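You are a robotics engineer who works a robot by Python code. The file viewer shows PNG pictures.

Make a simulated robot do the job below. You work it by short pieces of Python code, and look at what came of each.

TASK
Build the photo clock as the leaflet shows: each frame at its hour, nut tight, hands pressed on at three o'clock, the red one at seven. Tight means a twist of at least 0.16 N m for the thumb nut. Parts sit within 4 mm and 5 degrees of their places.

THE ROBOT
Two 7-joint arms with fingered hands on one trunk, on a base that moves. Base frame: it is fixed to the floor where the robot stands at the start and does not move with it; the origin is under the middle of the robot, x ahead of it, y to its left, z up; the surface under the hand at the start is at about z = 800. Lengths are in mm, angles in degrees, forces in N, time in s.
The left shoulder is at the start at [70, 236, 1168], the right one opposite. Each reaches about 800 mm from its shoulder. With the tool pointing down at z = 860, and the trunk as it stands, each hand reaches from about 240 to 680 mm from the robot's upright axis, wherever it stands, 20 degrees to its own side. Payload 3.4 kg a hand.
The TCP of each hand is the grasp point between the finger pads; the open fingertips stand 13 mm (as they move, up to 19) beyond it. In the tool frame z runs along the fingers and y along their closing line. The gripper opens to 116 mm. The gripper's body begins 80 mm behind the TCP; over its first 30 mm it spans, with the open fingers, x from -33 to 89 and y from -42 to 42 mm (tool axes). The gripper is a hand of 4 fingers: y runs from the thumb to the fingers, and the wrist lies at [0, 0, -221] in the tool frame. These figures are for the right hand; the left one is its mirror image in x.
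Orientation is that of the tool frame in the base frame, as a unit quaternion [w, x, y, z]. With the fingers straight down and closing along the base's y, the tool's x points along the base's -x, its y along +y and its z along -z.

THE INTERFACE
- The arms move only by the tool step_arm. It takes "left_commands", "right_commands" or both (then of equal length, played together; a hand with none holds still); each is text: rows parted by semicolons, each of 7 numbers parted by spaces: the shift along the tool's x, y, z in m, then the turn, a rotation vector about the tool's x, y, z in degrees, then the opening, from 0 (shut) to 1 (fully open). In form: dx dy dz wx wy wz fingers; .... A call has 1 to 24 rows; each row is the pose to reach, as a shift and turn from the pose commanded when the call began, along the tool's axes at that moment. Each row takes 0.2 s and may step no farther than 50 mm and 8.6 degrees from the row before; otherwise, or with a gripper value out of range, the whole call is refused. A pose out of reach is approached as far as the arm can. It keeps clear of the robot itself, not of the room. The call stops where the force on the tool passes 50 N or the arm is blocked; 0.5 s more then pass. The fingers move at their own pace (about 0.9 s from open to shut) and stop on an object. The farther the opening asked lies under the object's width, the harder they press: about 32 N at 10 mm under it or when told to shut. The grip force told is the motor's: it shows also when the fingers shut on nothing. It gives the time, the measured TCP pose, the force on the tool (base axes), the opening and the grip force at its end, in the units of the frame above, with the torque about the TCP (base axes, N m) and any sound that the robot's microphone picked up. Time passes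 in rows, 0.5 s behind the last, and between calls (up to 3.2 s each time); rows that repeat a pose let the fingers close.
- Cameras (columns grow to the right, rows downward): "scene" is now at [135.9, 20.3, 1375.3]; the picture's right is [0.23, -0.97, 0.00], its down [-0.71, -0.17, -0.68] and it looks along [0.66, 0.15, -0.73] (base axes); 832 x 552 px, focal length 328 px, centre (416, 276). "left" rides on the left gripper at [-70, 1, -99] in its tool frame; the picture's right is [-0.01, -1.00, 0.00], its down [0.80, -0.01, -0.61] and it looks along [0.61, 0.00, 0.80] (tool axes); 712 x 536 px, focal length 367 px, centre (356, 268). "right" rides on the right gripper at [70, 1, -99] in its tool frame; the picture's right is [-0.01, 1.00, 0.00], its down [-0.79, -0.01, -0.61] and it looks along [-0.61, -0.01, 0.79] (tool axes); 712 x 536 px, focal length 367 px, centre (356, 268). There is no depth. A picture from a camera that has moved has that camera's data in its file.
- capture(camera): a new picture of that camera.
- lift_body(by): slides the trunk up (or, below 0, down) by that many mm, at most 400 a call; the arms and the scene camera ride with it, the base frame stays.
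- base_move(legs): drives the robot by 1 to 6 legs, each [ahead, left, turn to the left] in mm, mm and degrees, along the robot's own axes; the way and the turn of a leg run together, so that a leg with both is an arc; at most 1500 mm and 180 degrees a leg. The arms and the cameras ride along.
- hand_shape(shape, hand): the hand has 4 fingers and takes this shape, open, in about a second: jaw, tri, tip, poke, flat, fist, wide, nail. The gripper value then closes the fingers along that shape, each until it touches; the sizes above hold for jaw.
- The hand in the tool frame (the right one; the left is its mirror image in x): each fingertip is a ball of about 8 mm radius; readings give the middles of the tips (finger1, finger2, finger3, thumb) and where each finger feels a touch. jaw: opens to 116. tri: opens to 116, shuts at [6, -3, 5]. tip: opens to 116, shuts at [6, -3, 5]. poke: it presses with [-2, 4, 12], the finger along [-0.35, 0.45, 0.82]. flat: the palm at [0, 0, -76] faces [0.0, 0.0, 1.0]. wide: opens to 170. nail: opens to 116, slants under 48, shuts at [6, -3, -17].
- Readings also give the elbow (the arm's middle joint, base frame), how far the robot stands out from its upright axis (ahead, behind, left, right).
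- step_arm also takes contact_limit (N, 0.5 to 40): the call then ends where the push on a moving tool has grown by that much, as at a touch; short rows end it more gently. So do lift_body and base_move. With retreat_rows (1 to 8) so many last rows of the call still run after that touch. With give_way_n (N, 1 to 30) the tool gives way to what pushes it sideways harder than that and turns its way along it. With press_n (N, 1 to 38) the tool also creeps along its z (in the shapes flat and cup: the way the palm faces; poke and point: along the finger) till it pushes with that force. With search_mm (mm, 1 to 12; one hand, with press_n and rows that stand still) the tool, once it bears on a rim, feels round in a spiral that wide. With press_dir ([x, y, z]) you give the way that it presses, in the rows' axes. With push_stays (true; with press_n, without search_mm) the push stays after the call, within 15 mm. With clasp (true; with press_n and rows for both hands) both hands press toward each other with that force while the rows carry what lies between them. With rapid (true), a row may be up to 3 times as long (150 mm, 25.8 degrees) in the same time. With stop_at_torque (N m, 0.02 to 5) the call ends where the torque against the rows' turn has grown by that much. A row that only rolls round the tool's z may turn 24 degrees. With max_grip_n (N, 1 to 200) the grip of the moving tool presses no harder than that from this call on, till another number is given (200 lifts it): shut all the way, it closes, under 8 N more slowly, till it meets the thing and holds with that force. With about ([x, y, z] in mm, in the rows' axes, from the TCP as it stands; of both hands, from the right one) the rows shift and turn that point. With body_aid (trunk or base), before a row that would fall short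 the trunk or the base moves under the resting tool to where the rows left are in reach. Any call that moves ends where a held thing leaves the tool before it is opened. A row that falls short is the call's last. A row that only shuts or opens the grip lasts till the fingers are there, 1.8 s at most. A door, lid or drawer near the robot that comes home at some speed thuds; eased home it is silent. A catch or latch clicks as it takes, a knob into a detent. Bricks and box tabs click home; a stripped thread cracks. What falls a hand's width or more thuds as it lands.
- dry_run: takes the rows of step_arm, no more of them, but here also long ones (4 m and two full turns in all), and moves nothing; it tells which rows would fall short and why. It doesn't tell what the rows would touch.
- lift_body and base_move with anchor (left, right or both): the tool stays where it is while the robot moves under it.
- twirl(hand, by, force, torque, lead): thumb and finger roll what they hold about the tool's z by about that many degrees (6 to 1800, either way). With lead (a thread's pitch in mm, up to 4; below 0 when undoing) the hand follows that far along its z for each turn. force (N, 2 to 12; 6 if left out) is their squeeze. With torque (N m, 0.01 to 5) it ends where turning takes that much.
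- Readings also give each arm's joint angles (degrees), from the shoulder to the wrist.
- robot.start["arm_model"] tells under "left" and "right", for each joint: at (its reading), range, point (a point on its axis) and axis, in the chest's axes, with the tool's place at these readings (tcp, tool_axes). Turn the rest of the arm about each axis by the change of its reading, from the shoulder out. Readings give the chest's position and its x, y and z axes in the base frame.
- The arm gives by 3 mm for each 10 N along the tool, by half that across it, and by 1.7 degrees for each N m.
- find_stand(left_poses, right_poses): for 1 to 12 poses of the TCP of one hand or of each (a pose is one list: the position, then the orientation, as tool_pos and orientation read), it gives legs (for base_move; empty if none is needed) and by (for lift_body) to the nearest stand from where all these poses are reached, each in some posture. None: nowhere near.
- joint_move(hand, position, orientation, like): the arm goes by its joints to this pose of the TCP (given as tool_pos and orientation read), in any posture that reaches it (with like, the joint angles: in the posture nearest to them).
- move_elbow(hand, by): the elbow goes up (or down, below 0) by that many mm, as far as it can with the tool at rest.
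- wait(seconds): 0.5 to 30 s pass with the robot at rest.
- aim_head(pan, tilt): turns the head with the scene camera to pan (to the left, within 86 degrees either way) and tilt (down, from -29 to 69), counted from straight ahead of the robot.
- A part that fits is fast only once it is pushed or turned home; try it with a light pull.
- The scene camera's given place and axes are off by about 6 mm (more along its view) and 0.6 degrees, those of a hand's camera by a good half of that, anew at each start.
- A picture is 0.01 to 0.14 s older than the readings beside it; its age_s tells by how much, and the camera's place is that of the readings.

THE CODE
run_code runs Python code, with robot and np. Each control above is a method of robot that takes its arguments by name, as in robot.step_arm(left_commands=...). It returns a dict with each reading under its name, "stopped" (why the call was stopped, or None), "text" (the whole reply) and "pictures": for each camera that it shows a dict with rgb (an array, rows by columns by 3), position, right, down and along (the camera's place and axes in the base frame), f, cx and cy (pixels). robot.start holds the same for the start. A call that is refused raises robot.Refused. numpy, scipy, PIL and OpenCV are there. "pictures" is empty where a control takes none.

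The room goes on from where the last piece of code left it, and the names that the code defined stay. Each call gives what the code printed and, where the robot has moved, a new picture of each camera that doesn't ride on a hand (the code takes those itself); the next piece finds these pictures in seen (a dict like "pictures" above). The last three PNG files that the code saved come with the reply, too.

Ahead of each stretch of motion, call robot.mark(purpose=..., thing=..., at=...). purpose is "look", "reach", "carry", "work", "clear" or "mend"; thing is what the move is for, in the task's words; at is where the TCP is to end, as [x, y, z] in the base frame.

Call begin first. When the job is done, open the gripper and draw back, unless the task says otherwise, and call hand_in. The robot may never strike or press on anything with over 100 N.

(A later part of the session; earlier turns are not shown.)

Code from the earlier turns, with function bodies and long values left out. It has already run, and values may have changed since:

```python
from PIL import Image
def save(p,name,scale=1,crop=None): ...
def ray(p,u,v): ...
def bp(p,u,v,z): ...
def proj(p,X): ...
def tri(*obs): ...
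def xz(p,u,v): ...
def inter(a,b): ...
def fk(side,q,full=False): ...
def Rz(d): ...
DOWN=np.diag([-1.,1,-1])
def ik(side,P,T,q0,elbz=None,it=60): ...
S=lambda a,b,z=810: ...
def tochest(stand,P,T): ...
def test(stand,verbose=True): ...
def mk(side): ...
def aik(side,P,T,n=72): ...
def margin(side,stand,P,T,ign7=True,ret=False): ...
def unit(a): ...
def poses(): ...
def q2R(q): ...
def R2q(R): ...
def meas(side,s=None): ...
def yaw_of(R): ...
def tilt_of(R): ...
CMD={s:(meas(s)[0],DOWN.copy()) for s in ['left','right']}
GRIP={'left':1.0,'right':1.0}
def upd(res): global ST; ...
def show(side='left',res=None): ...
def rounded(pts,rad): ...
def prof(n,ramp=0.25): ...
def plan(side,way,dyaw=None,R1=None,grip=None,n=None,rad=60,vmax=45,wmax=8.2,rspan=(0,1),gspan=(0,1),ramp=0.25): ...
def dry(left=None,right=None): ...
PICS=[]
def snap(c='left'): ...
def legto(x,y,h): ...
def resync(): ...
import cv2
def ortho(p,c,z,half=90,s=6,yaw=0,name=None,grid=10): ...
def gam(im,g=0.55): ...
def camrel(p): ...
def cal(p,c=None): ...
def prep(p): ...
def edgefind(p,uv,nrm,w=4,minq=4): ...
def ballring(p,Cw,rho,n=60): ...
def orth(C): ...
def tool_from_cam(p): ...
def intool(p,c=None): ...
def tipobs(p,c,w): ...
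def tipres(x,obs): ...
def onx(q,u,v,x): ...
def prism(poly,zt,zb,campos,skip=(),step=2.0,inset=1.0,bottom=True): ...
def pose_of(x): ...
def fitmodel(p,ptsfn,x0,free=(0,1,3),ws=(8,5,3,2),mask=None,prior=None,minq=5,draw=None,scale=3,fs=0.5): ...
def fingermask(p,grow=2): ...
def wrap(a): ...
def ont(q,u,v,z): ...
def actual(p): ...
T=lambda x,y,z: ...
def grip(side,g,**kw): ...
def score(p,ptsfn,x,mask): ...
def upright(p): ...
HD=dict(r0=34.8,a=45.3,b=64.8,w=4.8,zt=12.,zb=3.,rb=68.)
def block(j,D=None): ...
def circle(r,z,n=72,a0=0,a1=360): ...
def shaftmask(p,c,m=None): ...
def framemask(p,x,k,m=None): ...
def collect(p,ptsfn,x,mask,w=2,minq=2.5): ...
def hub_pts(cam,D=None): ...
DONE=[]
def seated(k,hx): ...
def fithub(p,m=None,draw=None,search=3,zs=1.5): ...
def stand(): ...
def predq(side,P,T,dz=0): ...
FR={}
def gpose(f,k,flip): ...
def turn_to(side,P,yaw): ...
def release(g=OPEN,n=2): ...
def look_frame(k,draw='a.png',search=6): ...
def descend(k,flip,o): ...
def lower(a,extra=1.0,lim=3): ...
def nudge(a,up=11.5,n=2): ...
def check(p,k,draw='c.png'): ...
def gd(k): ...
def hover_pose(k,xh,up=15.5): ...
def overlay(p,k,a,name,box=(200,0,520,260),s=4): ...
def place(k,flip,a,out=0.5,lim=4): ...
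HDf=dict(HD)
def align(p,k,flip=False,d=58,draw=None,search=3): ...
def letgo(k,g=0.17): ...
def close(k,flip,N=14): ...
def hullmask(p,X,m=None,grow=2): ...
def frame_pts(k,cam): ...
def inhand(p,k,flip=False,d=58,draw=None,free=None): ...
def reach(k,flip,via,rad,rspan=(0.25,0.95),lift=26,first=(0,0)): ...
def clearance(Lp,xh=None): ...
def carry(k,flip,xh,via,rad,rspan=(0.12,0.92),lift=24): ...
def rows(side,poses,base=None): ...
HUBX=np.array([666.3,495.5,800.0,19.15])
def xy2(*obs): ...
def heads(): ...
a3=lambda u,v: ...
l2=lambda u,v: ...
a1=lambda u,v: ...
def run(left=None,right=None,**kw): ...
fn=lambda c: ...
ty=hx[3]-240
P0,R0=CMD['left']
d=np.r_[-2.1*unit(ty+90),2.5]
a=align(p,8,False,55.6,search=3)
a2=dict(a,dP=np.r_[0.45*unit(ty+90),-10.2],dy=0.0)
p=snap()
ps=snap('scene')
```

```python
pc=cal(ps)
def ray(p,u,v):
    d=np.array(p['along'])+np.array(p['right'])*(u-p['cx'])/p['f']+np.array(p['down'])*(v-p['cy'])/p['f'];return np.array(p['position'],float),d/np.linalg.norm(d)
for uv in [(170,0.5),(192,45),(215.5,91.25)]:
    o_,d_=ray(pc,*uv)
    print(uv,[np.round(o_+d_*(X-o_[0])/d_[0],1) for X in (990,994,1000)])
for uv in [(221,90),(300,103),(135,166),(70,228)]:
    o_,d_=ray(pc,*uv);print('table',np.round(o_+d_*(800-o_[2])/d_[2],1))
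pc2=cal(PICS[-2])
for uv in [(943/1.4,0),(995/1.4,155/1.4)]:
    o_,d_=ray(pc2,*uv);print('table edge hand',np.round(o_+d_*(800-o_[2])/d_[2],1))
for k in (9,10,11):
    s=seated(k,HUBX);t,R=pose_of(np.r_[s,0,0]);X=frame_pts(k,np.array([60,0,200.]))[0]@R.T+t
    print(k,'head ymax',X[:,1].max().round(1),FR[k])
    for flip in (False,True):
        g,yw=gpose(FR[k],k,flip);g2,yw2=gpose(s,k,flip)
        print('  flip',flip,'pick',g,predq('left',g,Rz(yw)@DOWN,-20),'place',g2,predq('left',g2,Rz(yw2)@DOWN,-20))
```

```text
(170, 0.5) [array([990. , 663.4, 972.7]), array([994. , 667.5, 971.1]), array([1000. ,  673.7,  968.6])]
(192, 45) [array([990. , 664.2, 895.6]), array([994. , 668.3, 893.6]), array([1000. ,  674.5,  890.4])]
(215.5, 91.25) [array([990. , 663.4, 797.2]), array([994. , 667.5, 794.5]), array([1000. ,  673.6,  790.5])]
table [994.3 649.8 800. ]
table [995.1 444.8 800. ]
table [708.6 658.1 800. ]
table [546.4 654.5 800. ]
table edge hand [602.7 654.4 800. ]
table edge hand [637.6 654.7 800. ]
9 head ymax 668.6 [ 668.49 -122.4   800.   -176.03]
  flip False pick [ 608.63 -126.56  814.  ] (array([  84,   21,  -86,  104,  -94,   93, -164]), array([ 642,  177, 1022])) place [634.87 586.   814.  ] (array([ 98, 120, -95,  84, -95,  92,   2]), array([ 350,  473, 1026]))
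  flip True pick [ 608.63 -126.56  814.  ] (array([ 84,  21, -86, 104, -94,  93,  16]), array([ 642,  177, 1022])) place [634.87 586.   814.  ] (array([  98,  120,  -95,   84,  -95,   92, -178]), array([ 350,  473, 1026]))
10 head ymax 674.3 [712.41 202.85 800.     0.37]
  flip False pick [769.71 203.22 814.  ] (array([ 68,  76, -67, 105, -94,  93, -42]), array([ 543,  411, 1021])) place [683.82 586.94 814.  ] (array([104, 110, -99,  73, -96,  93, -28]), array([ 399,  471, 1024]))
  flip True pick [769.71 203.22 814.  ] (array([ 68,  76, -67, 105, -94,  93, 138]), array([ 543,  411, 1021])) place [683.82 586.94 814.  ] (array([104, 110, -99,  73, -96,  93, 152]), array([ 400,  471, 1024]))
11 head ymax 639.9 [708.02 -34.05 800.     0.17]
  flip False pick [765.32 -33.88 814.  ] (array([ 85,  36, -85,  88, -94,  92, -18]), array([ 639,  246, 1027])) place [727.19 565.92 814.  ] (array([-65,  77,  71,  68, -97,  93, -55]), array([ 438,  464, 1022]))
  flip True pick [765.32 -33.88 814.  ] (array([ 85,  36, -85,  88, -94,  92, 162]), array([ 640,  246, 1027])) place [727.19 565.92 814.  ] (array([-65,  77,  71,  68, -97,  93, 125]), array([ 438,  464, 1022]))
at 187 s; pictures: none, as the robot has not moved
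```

```python
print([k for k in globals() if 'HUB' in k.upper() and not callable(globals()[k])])
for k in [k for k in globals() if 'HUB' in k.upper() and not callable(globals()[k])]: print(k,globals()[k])
for p in PICS:
    al=np.array(p['along']);print(p['id'],p['cam'],np.round(p['position']),round(np.degrees(np.arctan2(al[1],al[0]))),round(np.degrees(np.arcsin(-al[2]))),end=' | ')
    if p['id']%3==2: print()
```

```text
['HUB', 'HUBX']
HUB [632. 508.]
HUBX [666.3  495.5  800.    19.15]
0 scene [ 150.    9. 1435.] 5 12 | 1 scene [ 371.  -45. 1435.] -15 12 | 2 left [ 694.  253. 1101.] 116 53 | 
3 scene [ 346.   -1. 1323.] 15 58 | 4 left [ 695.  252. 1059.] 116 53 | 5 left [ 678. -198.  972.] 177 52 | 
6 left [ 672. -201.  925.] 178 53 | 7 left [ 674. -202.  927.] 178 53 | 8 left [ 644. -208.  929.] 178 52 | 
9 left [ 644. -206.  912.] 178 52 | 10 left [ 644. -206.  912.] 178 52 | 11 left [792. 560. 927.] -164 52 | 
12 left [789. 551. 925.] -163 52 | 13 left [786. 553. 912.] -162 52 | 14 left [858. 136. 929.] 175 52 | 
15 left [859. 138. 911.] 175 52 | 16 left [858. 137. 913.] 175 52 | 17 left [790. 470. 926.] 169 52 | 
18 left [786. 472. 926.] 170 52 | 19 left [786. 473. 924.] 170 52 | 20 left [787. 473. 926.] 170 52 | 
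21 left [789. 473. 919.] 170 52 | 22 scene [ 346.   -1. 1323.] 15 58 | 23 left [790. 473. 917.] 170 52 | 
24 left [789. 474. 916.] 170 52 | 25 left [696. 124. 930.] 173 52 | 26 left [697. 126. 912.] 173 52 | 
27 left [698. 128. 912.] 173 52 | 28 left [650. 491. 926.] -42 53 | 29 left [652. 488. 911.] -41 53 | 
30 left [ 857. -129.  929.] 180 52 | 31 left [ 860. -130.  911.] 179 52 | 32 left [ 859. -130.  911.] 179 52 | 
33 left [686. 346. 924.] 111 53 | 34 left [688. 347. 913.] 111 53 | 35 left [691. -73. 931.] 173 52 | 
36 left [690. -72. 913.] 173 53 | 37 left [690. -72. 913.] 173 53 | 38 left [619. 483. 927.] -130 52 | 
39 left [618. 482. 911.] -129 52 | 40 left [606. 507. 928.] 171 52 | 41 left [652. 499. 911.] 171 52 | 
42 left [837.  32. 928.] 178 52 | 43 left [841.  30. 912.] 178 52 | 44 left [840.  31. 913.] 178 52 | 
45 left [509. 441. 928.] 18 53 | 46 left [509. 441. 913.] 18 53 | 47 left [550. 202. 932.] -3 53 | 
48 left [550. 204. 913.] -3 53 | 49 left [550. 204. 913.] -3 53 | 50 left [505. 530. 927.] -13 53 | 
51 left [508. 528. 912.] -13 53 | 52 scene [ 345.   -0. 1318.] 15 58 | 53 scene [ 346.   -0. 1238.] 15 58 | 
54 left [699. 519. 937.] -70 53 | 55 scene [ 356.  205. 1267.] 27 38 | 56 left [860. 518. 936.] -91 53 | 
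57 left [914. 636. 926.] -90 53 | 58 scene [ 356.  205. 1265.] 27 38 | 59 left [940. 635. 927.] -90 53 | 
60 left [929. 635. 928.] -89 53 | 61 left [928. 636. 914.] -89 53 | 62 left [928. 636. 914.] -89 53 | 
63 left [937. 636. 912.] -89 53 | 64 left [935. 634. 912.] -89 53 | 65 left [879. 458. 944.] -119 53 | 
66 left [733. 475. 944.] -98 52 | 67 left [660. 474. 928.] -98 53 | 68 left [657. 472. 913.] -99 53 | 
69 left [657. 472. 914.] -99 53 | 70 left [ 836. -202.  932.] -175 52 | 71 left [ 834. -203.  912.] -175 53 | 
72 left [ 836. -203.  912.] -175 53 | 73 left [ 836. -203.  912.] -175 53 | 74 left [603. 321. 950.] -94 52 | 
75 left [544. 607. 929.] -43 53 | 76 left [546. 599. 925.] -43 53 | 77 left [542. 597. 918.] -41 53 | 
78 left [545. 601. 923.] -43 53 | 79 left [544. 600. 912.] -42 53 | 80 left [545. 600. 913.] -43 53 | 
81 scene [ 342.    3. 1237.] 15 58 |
at 187 s; pictures: none, as the robot has not moved
```

```python
ims=[gam(PICS[i]['rgb'],.65) for i in (2,4,33,41)]
Image.fromarray(np.vstack([np.hstack(ims[:2]),np.hstack(ims[2:])])).save('a.png')
ims=[gam(PICS[i]['rgb'],.75) for i in (0,1,55,53)]
Image.fromarray(np.vstack([np.hstack(ims[:2]),np.hstack(ims[2:])])).save('b.png')
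```

```text
at 187 s; pictures: a.png, b.png
```

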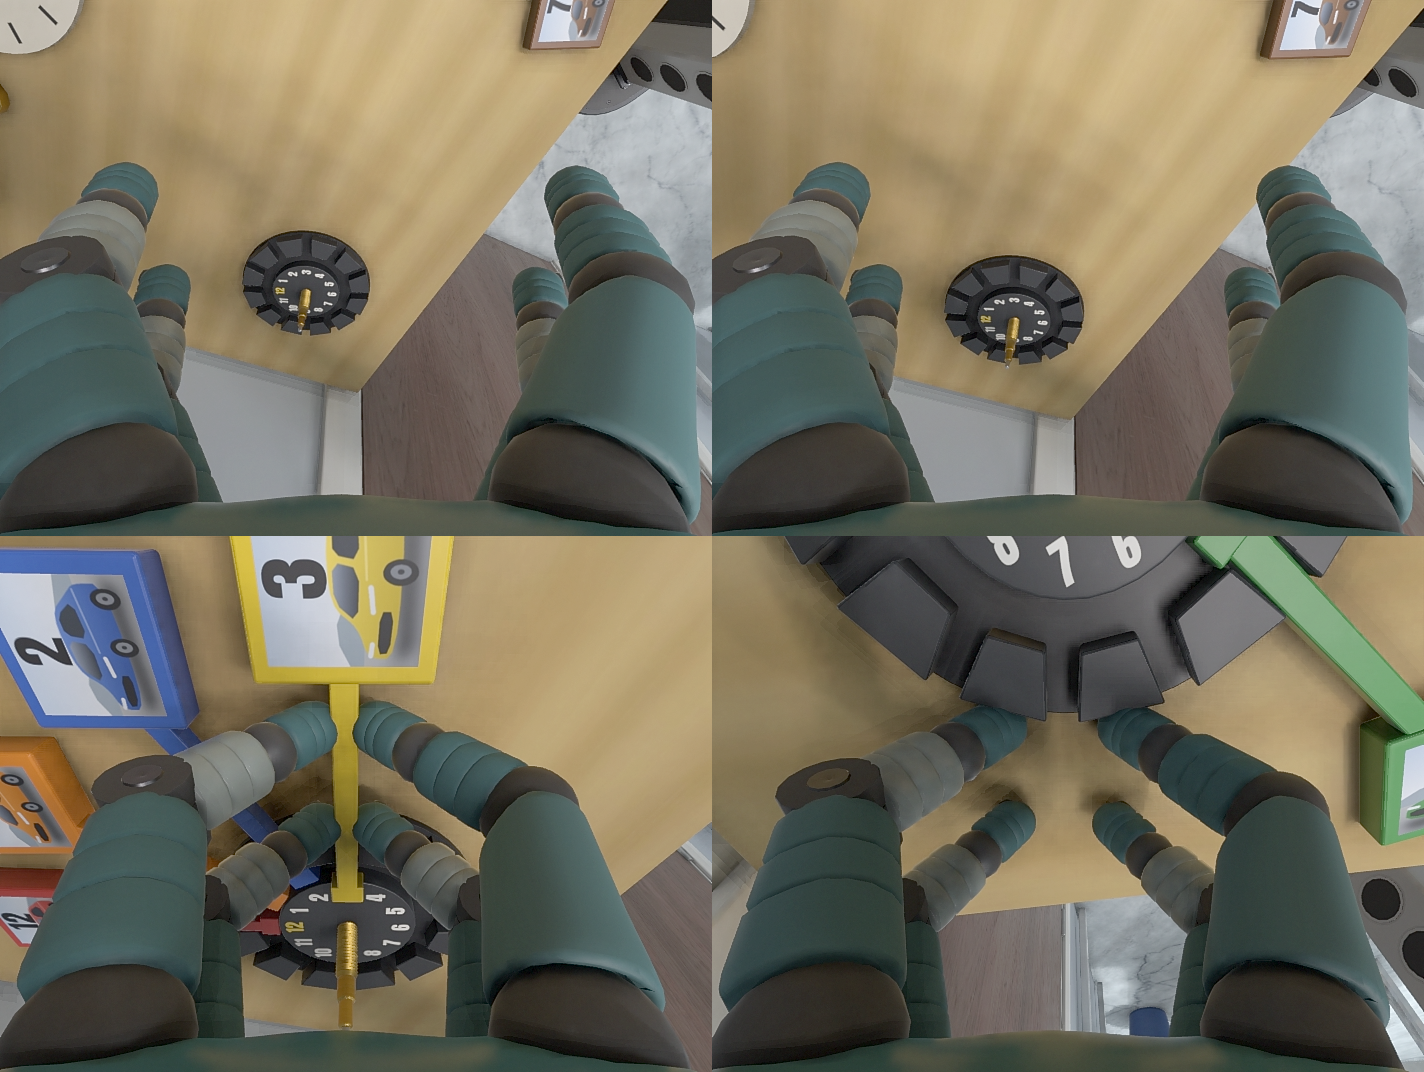

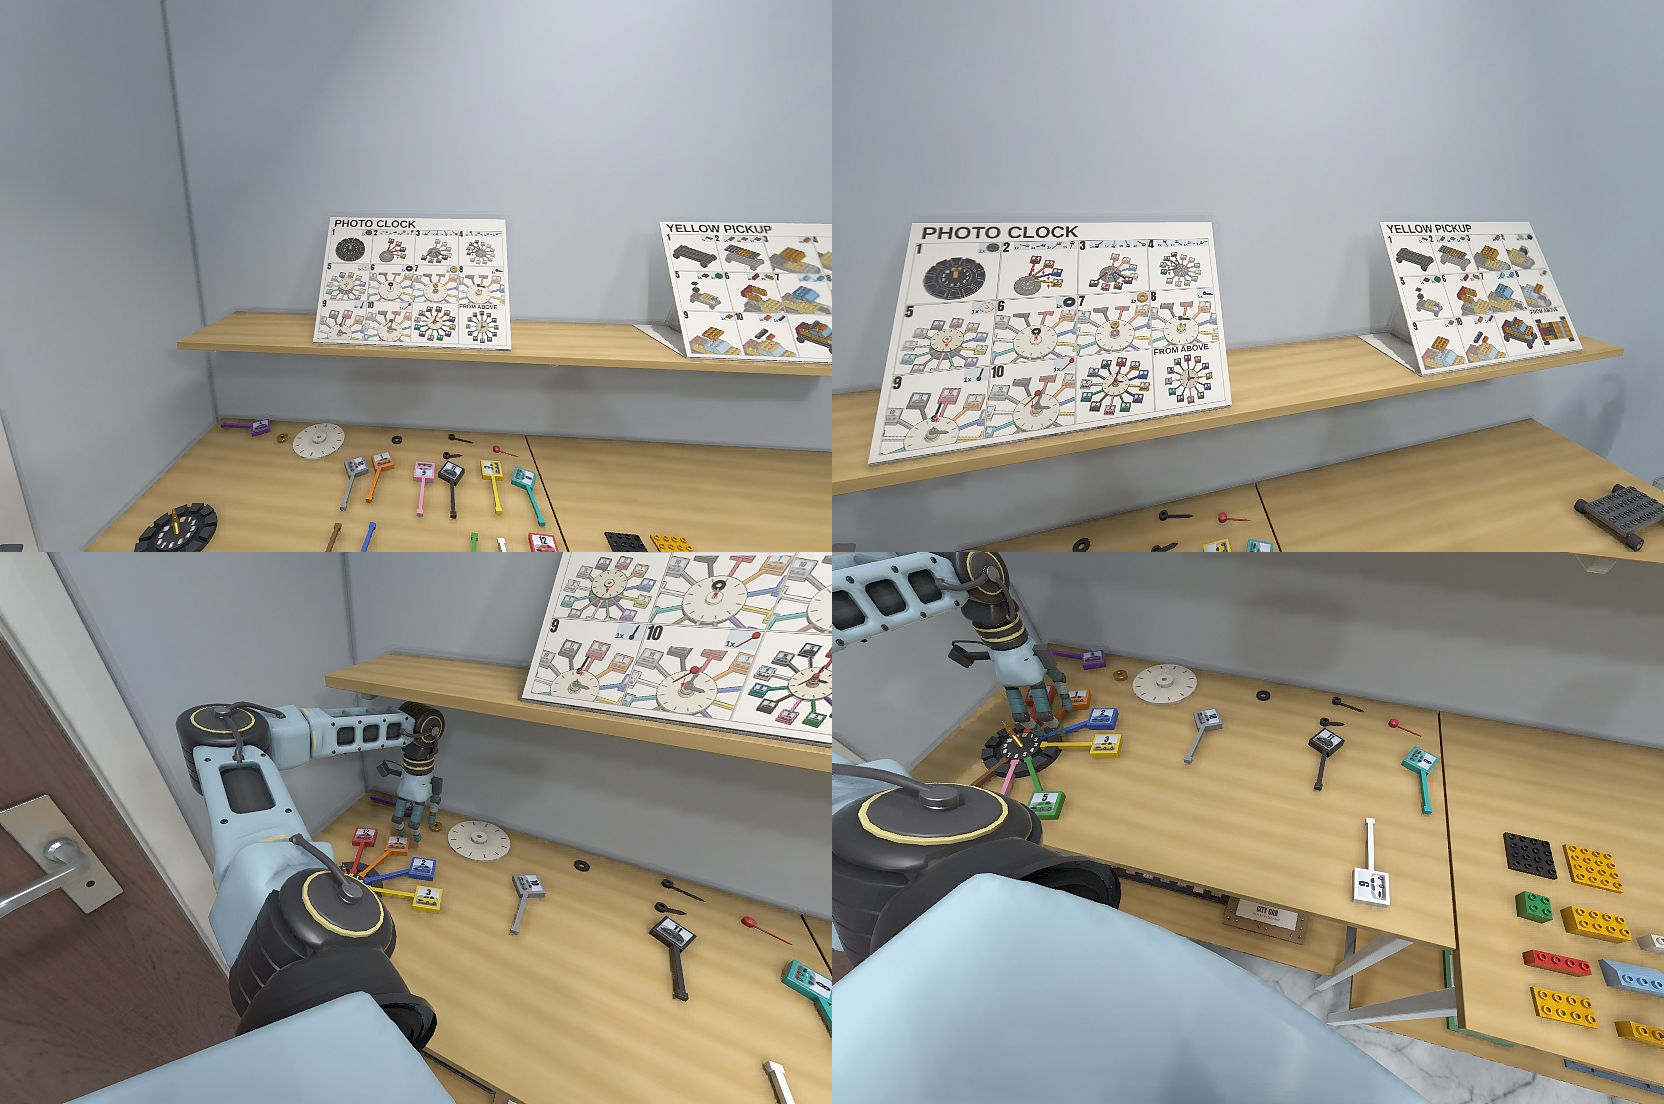

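```python
from scipy.ndimage import map_coordinates,gaussian_filter
def bearing_profile(p,a0,a1,zr,dist,n=400):
    pc=cal(p);o=np.array(pc['position']);A=np.linspace(a0,a1,n);Z=np.linspace(*zr,120)
    X=np.stack(np.broadcast_arrays(o[0]+dist*np.cos(np.radians(A))[None],o[1]+dist*np.sin(np.radians(A))[None],Z[::-1,None]),-1)
    uv=proj(pc,X.reshape(-1,3)).reshape(len(Z),n,2).astype(np.float32)
    im=cv2.remap(p['rgb'],uv[...,0]-.5,uv[...,1]-.5,cv2.INTER_CUBIC);return A,im,o
rowsim=[]
jobs=[(0,(1000,674),(850,1500)),(55,(1000,674),(850,1300)),(81,(1000,674),(810,960)),(2,(540,674),(800,930)),(4,(540,674),(800,900)),(55,(540,674),(850,1150)),(81,(540,674),(810,880)),(0,(540,674),(900,1200))]
for i,c,zr in jobs:
    p=PICS[i];o=np.array(cal(p)['position']);d=np.array(c)-o[:2];b0=np.degrees(np.arctan2(d[1],d[0]));D=np.linalg.norm(d);w=np.degrees(60/D)
    A,im,o=bearing_profile(p,b0-w,b0+w,zr,D,1200)
    g=im.astype(float);g=(g-g.mean())*2.2+128;im=np.clip(g,0,255).astype(np.uint8).copy()
    for k in range(-5,6): cv2.line(im,(600+100*k,0),(600+100*k,10),(255,0,0),1)
    cv2.putText(im,'%d b0 %.2f D %.0f'%(i,b0,D),(5,30),0,.6,(255,0,0),1);rowsim.append(im);print(i,o,round(b0,2),round(D))
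Image.fromarray(np.vstack(rowsim)).save('a.png')
```

```text
0 [ 152.3     6.18 1431.17] 38.23 1079
55 [ 357.48  202.41 1263.36] 36.28 797
81 [ 341.19    0.09 1233.34] 45.65 942
2 [ 691.09  254.45 1097.25] 109.81 446
4 [ 691.89  253.44 1055.05] 109.86 447
55 [ 357.48  202.41 1263.36] 68.84 506
81 [ 341.19    0.09 1233.34] 73.56 703
0 [ 152.3     6.18 1431.17] 59.86 772
at 187 s; pictures: a.png
```

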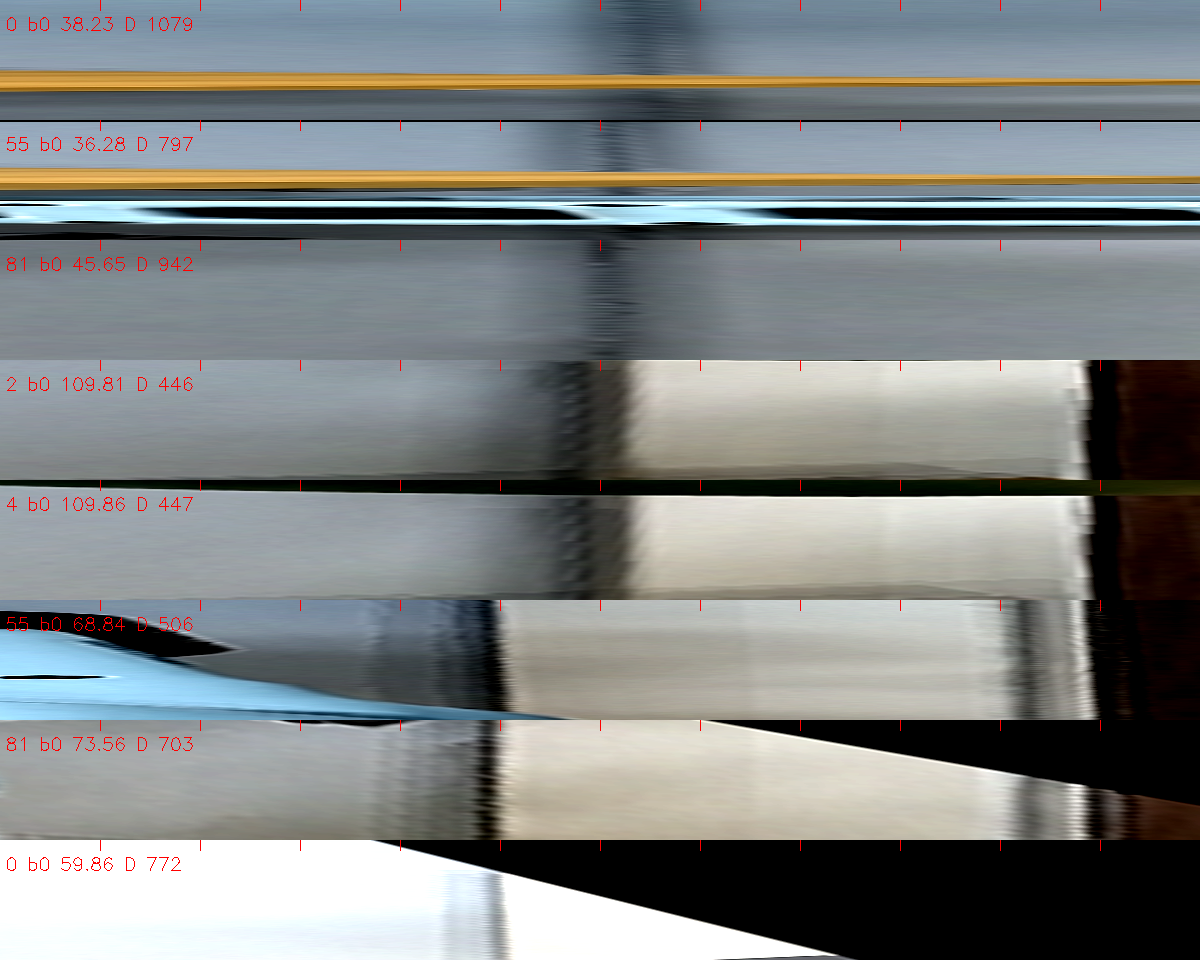

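```python
def fit_all(p,ks,hx,name=None,mask=None,box=None,s=5):
    prep(p);pc=cal(p);out={}
    im=cv2.resize(gam(p['rgb'],.75),None,fx=s,fy=s,interpolation=cv2.INTER_CUBIC)
    for k in ks:
        s0=seated(k,hx);fn=lambda c:frame_pts(k,c);piv=s0[:2]+unit(s0[3])*20
        c=[(score(pc,fn,[*(piv+unit(s0[3])*i-unit(s0[3]+b)*20),s0[2],s0[3]+b],mask),b,i) for b in np.arange(-6,6.1,.25) for i in np.arange(-2,2.1,.5)]
        sc,b,i=max(c);out[k]=(b,i,round(sc,1))
        t,R=pose_of(np.r_[piv+unit(s0[3])*i-unit(s0[3]+b)*20,s0[2],s0[3]+b,0,0])
        for u,v in proj(pc,frame_pts(k,R.T@(pc['position']-t))[0]@R.T+t):
            if abs(u)<3000 and abs(v)<3000: cv2.circle(im,(int(u*s),int(v*s)),1,(255,0,255),-1)
    if name:
        if box: im=im[box[1]*s:box[3]*s,box[0]*s:box[2]*s]
        Image.fromarray(im).save(name)
    return out
p=PICS[81];prep(p);pc=cal(p)
best=max(((score(pc,hub_pts,[HUBX[0]+i,HUBX[1]+j,800,HUBX[3]],None),i,j) for i in np.arange(-6,6.1,.5) for j in np.arange(-6,6.1,.5)));print(best)
hx=HUBX+[best[1],best[2],0,0]
print(fit_all(p,[12,1,2,3,4,5],hx,'a.png',box=(130,110,320,290),s=6))
for i in (66,67,69):
    p=PICS[i];prep(p);fm=fingermask(p);hx,_=fithub(p,fm);print(i,hx[:4],fit_all(p,[2,3,5],hx[:4],'b.png' if i==66 else None,mask=fm,s=2))
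```

```text
(np.float64(5842.547144717177), np.float64(2.5), np.float64(-1.0))
{12: (np.float64(2.5), np.float64(-2.0), np.float64(4371.8)), 1: (np.float64(1.25), np.float64(-2.0), np.float64(4162.9)), 2: (np.float64(-3.5), np.float64(-2.0), np.float64(3975.4)), 3: (np.float64(-3.25), np.float64(-2.0), np.float64(4209.3)), 4: (np.float64(-1.0), np.float64(-1.0), np.float64(3848.4)), 5: (np.float64(-2.75), np.float64(-1.0), np.float64(3825.2))}
66 [665.07 495.43 799.99  19.4 ] {2: (np.float64(-3.5), np.float64(-1.5), np.float64(1508.3)), 3: (np.float64(-3.75), np.float64(-0.5), np.float64(1539.3)), 5: (np.float64(-2.75), np.float64(1.0), np.float64(2229.7))}
67 [666.02 496.39 798.65  19.07] {2: (np.float64(-2.75), np.float64(0.0), np.float64(1821.6)), 3: (np.float64(-2.75), np.float64(0.5), np.float64(1135.7)), 5: (np.float64(-5.0), np.float64(1.0), np.float64(1261.9))}
69 [665.45 495.34 799.48  19.05] {2: (np.float64(-3.0), np.float64(0.0), np.float64(1402.4)), 3: (np.float64(-2.25), np.float64(1.0), np.float64(975.1)), 5: (np.float64(-5.0), np.float64(1.0), np.float64(990.9))}
at 187 s; pictures: a.png, b.png
```

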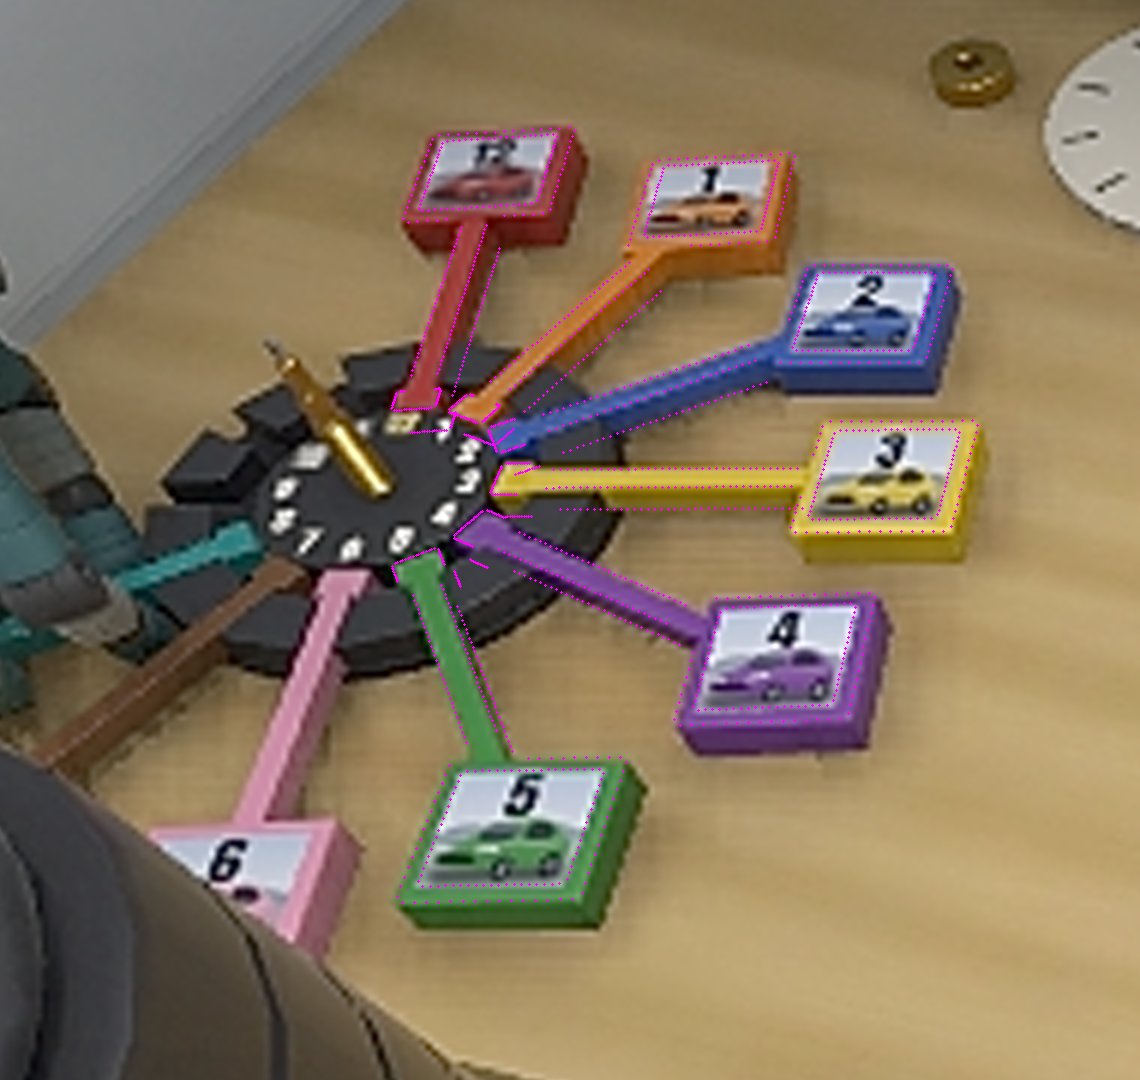

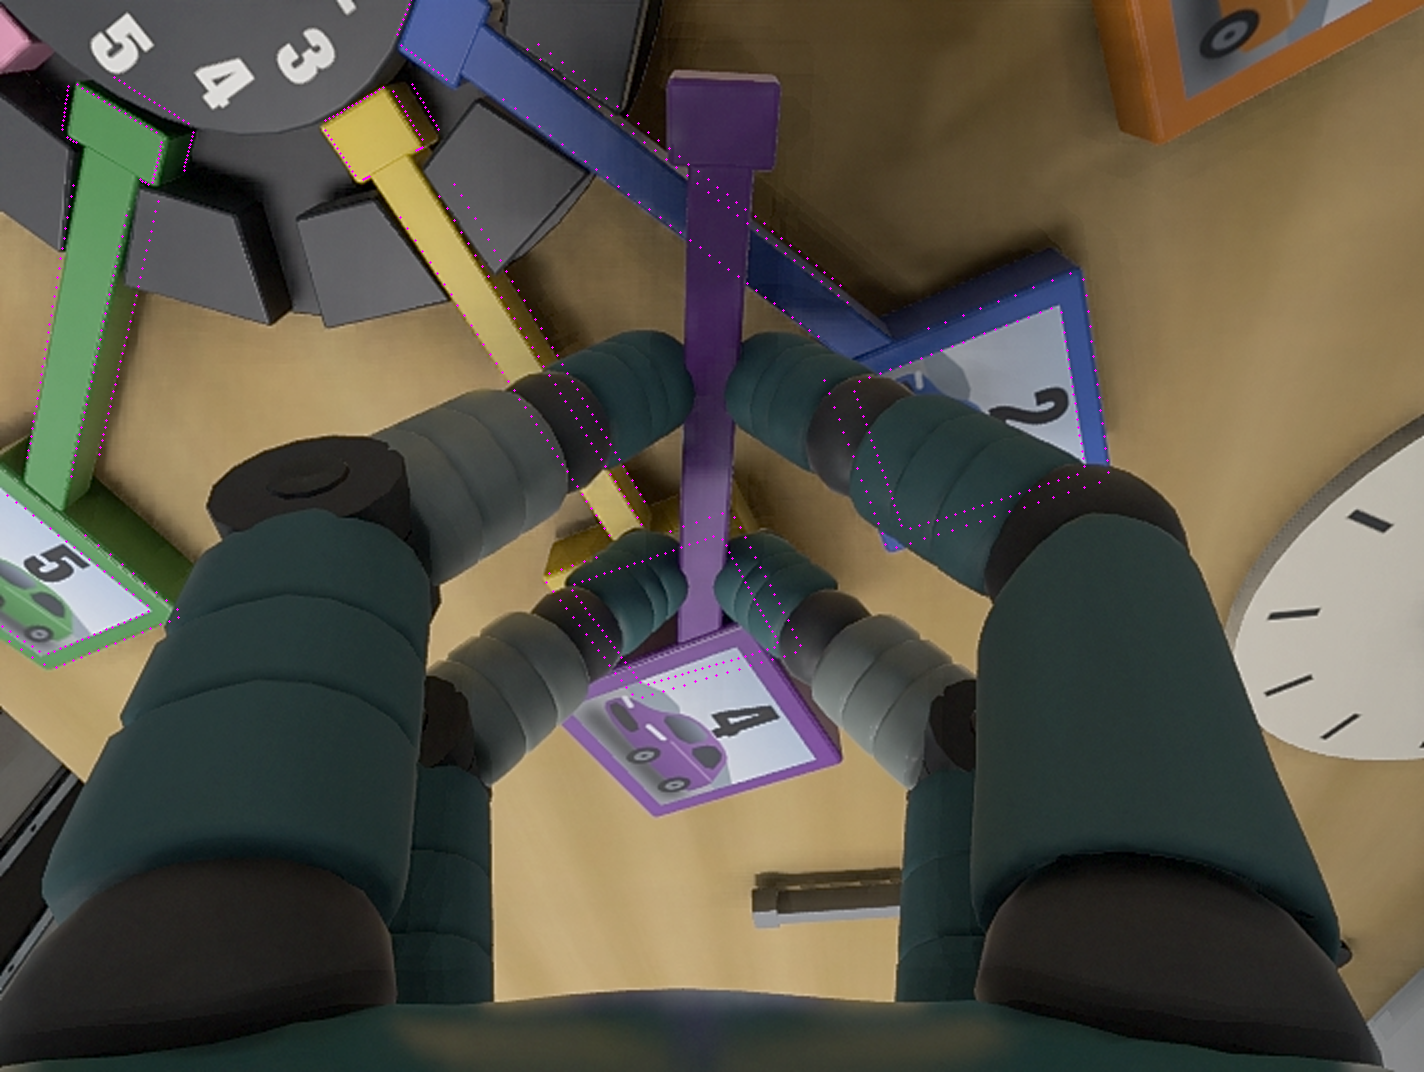

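```python
P0,R0=CMD['left'];Pm,Rm=meas('left');print(P0,Pm,yaw_of(R0),yaw_of(Rm))
off=np.r_[(P0-Pm)[:2],0]*0.7
C=np.r_[HUBX[:2],834.]+off
Lp=plan('left',[P0+[0,0,24],[*(C[:2]+unit(139.2)*20),840],C],dyaw=wrap(139.2-yaw_of(Rm)),rad=14,grip=1.0,gspan=(0.25,1),vmax=30)
print(len(Lp),dry(Lp).split('\n')[0]);[print(P,round(g,2)) for P,R,g in Lp]
robot.mark(purpose="reach",thing="hub",at=[*HUBX[:2].tolist(),812.])
run(Lp);res=upd(robot.hand_shape(shape='wide',hand='left'));GRIP['left']=1.0;show()
p=snap();save(p,'a.png',1.4)
```

```text
[597.55 550.09 814.8 ] [597.  550.2 815.1] 136.37250763740414 136.82273463608087
5 every row is in reach
[598.06 549.69 830.19] 0.17
[615.19 536.5  839.19] 0.34
[635.58 520.79 839.65] 0.56
[655.56 504.93 837.99] 0.78
[666.68 495.42 834.  ] 1.0
t 189.5 stopped: None | pos [666.  497.  832.2] yaw 138.67 tilt 0.36 F [0.6, 0.4, 0.4] T [-0.02, 0.02, 0.0] w 169.2 g 0.1
   q [93.7, 117.8, -90.3, 98.9, -91.0, 93.3, 49.7] elbow [360.0, 473.0, 1038.4] chest [225.0, 1.6, 1043.6] tips [[-19.0, 91.8, -12.5], [18.8, 93.8, -12.5], [19.7, -94.1, -13.0], [-19.1, -93.8, -12.1]]
at 189 s; pictures: scene, a.png
```

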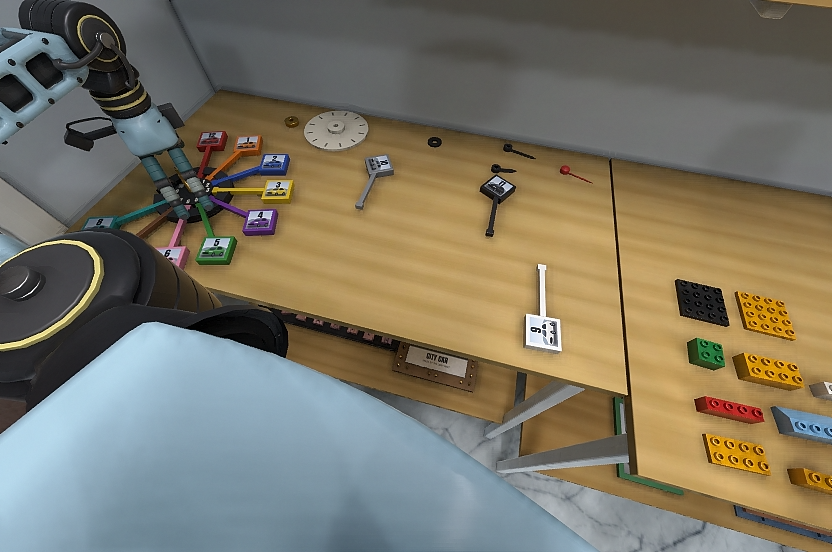

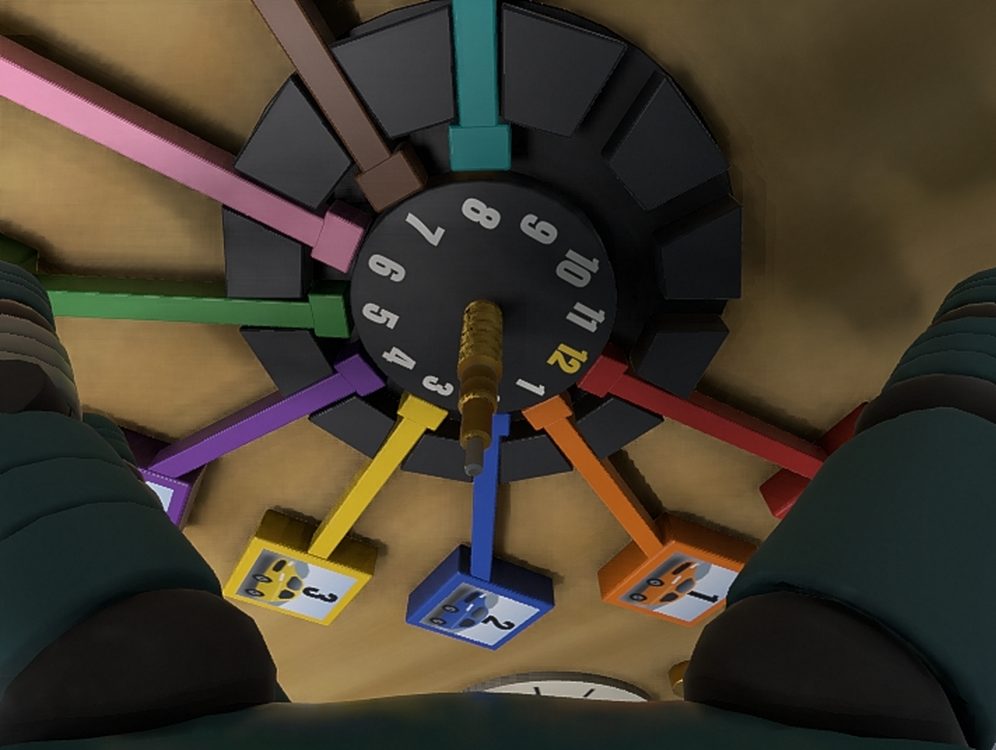

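```python
def hubview(p,hx0=None,name='c.png',ks=None,mask=None):
    prep(p);pc=cal(p);HD.update(HDf);hx0=np.array(HUBX if hx0 is None else hx0,float)
    best=max(((score(pc,hub_pts,[hx0[0]+i,hx0[1]+j,hx0[2],hx0[3]+b],mask),i,j,b) for i in np.arange(-4,4.1,1) for j in np.arange(-4,4.1,1) for b in (-2,-1,0,1,2)))
    hx=hx0+[best[1],best[2],0,best[3]]
    m=shaftmask(pc,hx[:3],np.ones(p['rgb'].shape[:2],np.uint8) if mask is None else mask) if False else mask
    hx,info=fitmodel(pc,hub_pts,hx,free=(0,1,2,3),ws=(3,2,2),mask=m,minq=2.5,prior={2:1.5});hx=hx[:4]
    out={};s=2;im=cv2.resize(gam(p['rgb'],.65),None,fx=s,fy=s,interpolation=cv2.INTER_CUBIC)
    for k in ks or DONE:
        s0=seated(k,hx);piv=s0[:2]+unit(s0[3])*20
        def fn(c):
            X,T=frame_pts(k,c);m_=(X[:,0]>80)|((X[:,2]>10)&(X[:,0]>12));return X[m_],T[m_]
        c=[(score(pc,fn,[*(piv+unit(s0[3])*i+unit(s0[3]+90)*j-unit(s0[3]+b)*20),s0[2],s0[3]+b],mask),b,i,j) for b in np.arange(-5,5.1,.5) for i in (-1,0,1) for j in (-.4,0,.4)]
        sc,b,i,j=max(c);out[k]=float(b)
        t,R=pose_of(np.r_[piv+unit(s0[3])*i+unit(s0[3]+90)*j-unit(s0[3]+b)*20,s0[2],s0[3]+b,0,0])
        for u,v in proj(pc,fn(R.T@(pc['position']-t))[0]@R.T+t):
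            if abs(u)<3000 and abs(v)<3000: cv2.circle(im,(int(u*s),int(v*s)),1,(255,0,255),-1)
    t,R=pose_of(np.r_[hx,0,0])
    for u,v in proj(pc,hub_pts(None)[0]@R.T+t):
        if abs(u)<3000 and abs(v)<3000: cv2.circle(im,(int(u*s),int(v*s)),1,(0,255,255),-1)
    Image.fromarray(im).save(name);P,R=actual(p)
    print('hub',hx,info,'tool',P,'yaw %.2f'%yaw_of(R),'hub-tool',hx[:2]-P[:2],'\n frames',out);return hx,out
P_SH0=PICS[-1]
hx,fy=hubview(P_SH0)
pc=cal(P_SH0)
for z in (850,855,860,863,866,870): print(z,proj(pc,np.array([[hx[0],hx[1],z]]))*1.4)
```

```text
hub [666.1  493.45 799.24  19.21] (381, 0.5) tool [665.67 497.   832.32] yaw 138.75 hub-tool [ 0.43 -3.54] 
 frames {12: 3.0, 1: 2.5, 2: -3.0, 3: -2.5, 5: -3.0, 6: 0.0, 7: -3.0, 4: -0.5, 8: 0.5}
850 [[477.99 415.03]]
855 [[476.98 432.32]]
860 [[475.88 451.03]]
863 [[475.18 463.02]]
866 [[474.44 475.63]]
870 [[473.39 493.51]]
at 189 s; pictures: c.png
```

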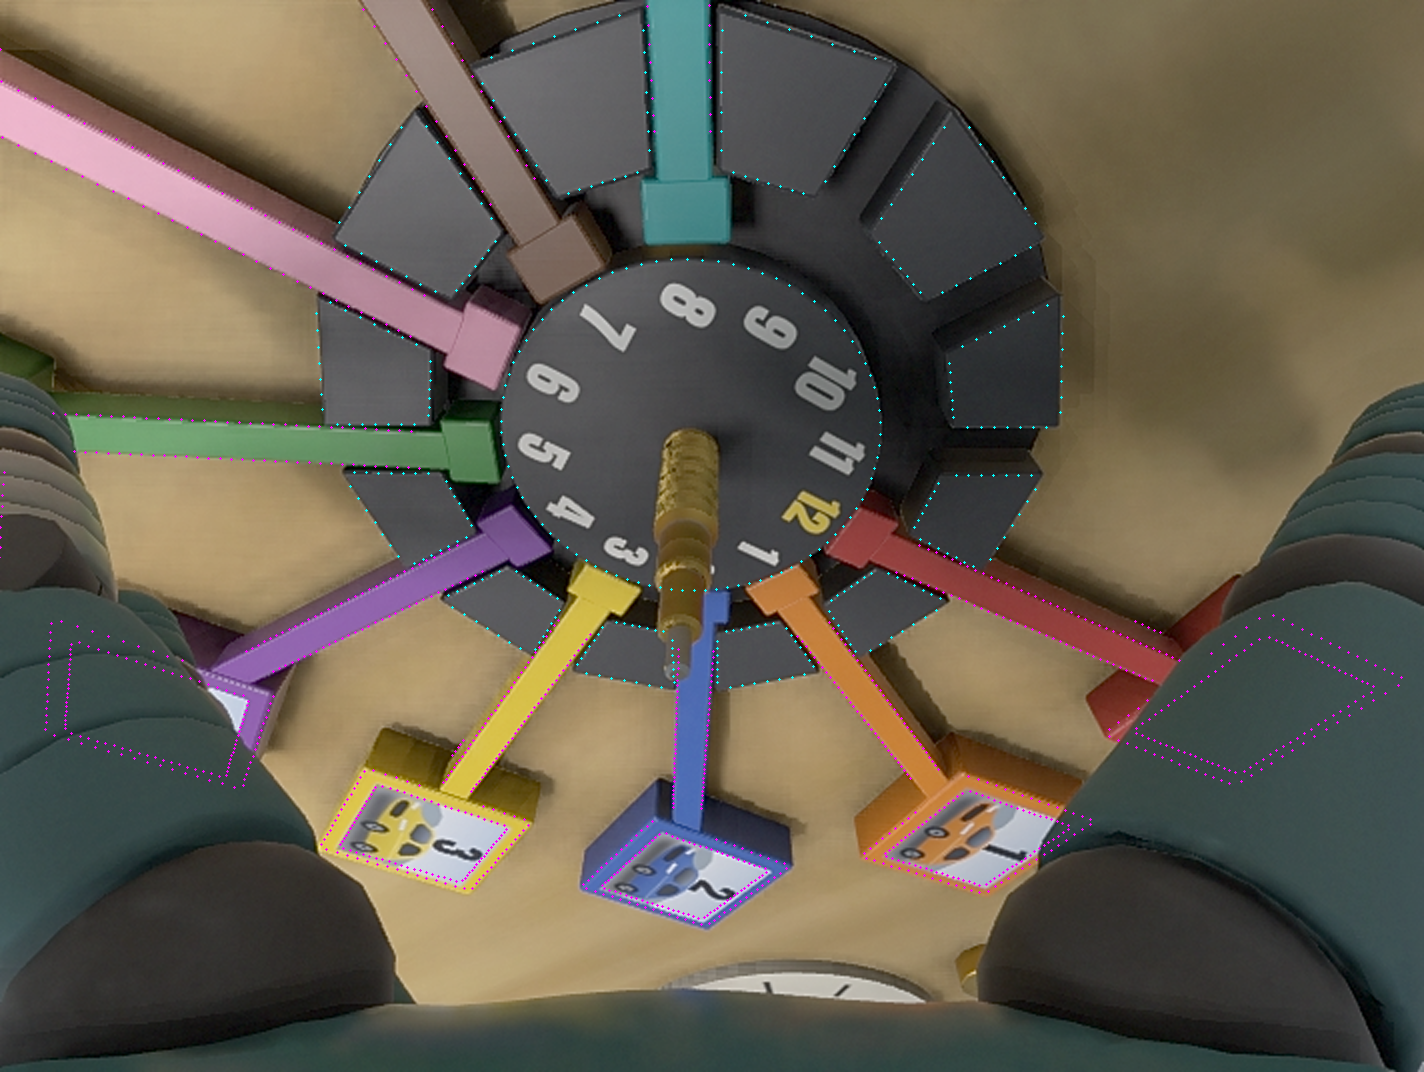

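```python
P0,R0=CMD['left'];d=np.array([0.43,-3.54,0]);R1=Rz(0.45)@R0
seq=[(P0+d*.7+[0,0,-7],R1,0.95),(P0+d+[0,0,-15],R1,0.89),(P0+d+[0,0,-21],R1,0.83)]
run(seq,contact_limit=3);show()
```

```text
t 191.0 stopped: None | pos [666.1 495.  811. ] yaw 139.14 tilt 0.36 F [0.5, -0.9, -0.1] T [0.01, -0.02, 0.02] w 143.9 g 0.1
   q [92.6, 117.8, -93.3, 99.3, -91.1, 89.4, 50.7] elbow [360.0, 473.0, 1038.4] chest [225.0, 1.6, 1043.6] tips [[-18.6, 78.6, -3.0], [18.8, 77.4, -3.1], [18.3, -78.0, -3.1], [-18.8, -77.5, -3.4]]
    {"left joints allow a turn about the tool's z of": [220.0, -120.0]}
at 191 s; pictures: scene
```

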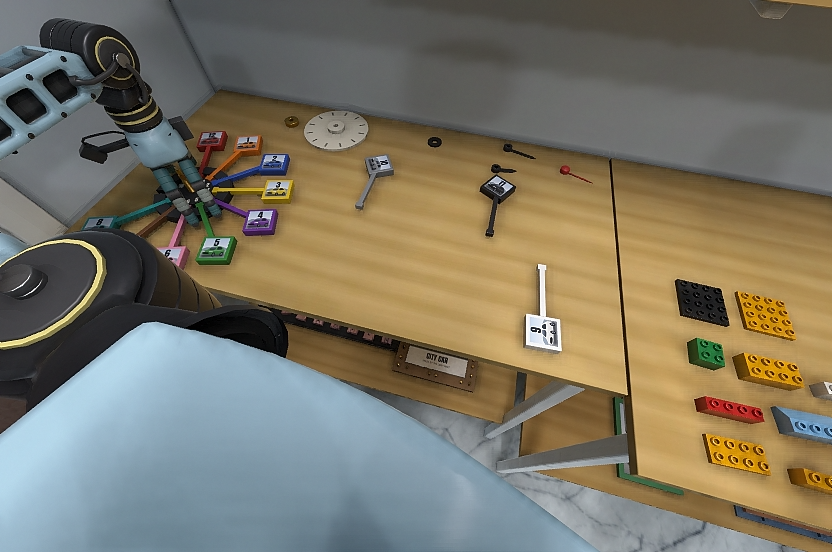

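```python
P0,R0=CMD['left']
run([(P0+[0,0,-1.0],R0,0.76),(P0+[0,0,-1.0],R0,0.66),(P0+[0,0,-1.0],R0,0.66),(P0+[0,0,-1.0],R0,0.66)],max_grip_n=20);show()
p=snap();hx,fy=hubview(p)
```

```text
t 193.1 stopped: None | pos [665.8 493.5 812.7] yaw 139.14 tilt 0.36 F [-0.4, -0.7, 3.8] T [-0.04, 0.03, -0.04] w 111.2 g 7.0
   q [92.7, 117.7, -93.2, 99.2, -91.0, 89.5, 50.7] elbow [360.0, 473.0, 1038.4] chest [224.7, 1.2, 1043.6] tips [[-19.4, 68.3, 2.7], [18.2, 67.1, 3.5], [18.4, -66.4, 3.0], [-18.8, -68.3, 2.9]]
    {'left_mean force': [-0.18, -0.11, 3.23], 'left_touch': [[-16.9, 61.9, -0.2], [17.0, 61.4, 0.3], [17.9, -61.1, -1.5], [-18.4, -61.3, -1.4]], 'right_mean force': [0.06, -0.11, 0.26], "left joints allow a turn about the tool's z of": [220.0, -120.0]}
hub [665.76 495.09 798.31  19.13] (378, 0.48) tool [665.75 495.13 811.11] yaw 139.22 hub-tool [ 0.01 -0.04] 
 frames {12: -4.5, 1: 2.5, 2: -2.5, 3: -2.0, 5: -2.5, 6: 0.5, 7: -3.5, 4: 2.0, 8: 2.5}
at 193 s; pictures: scene, c.png
```

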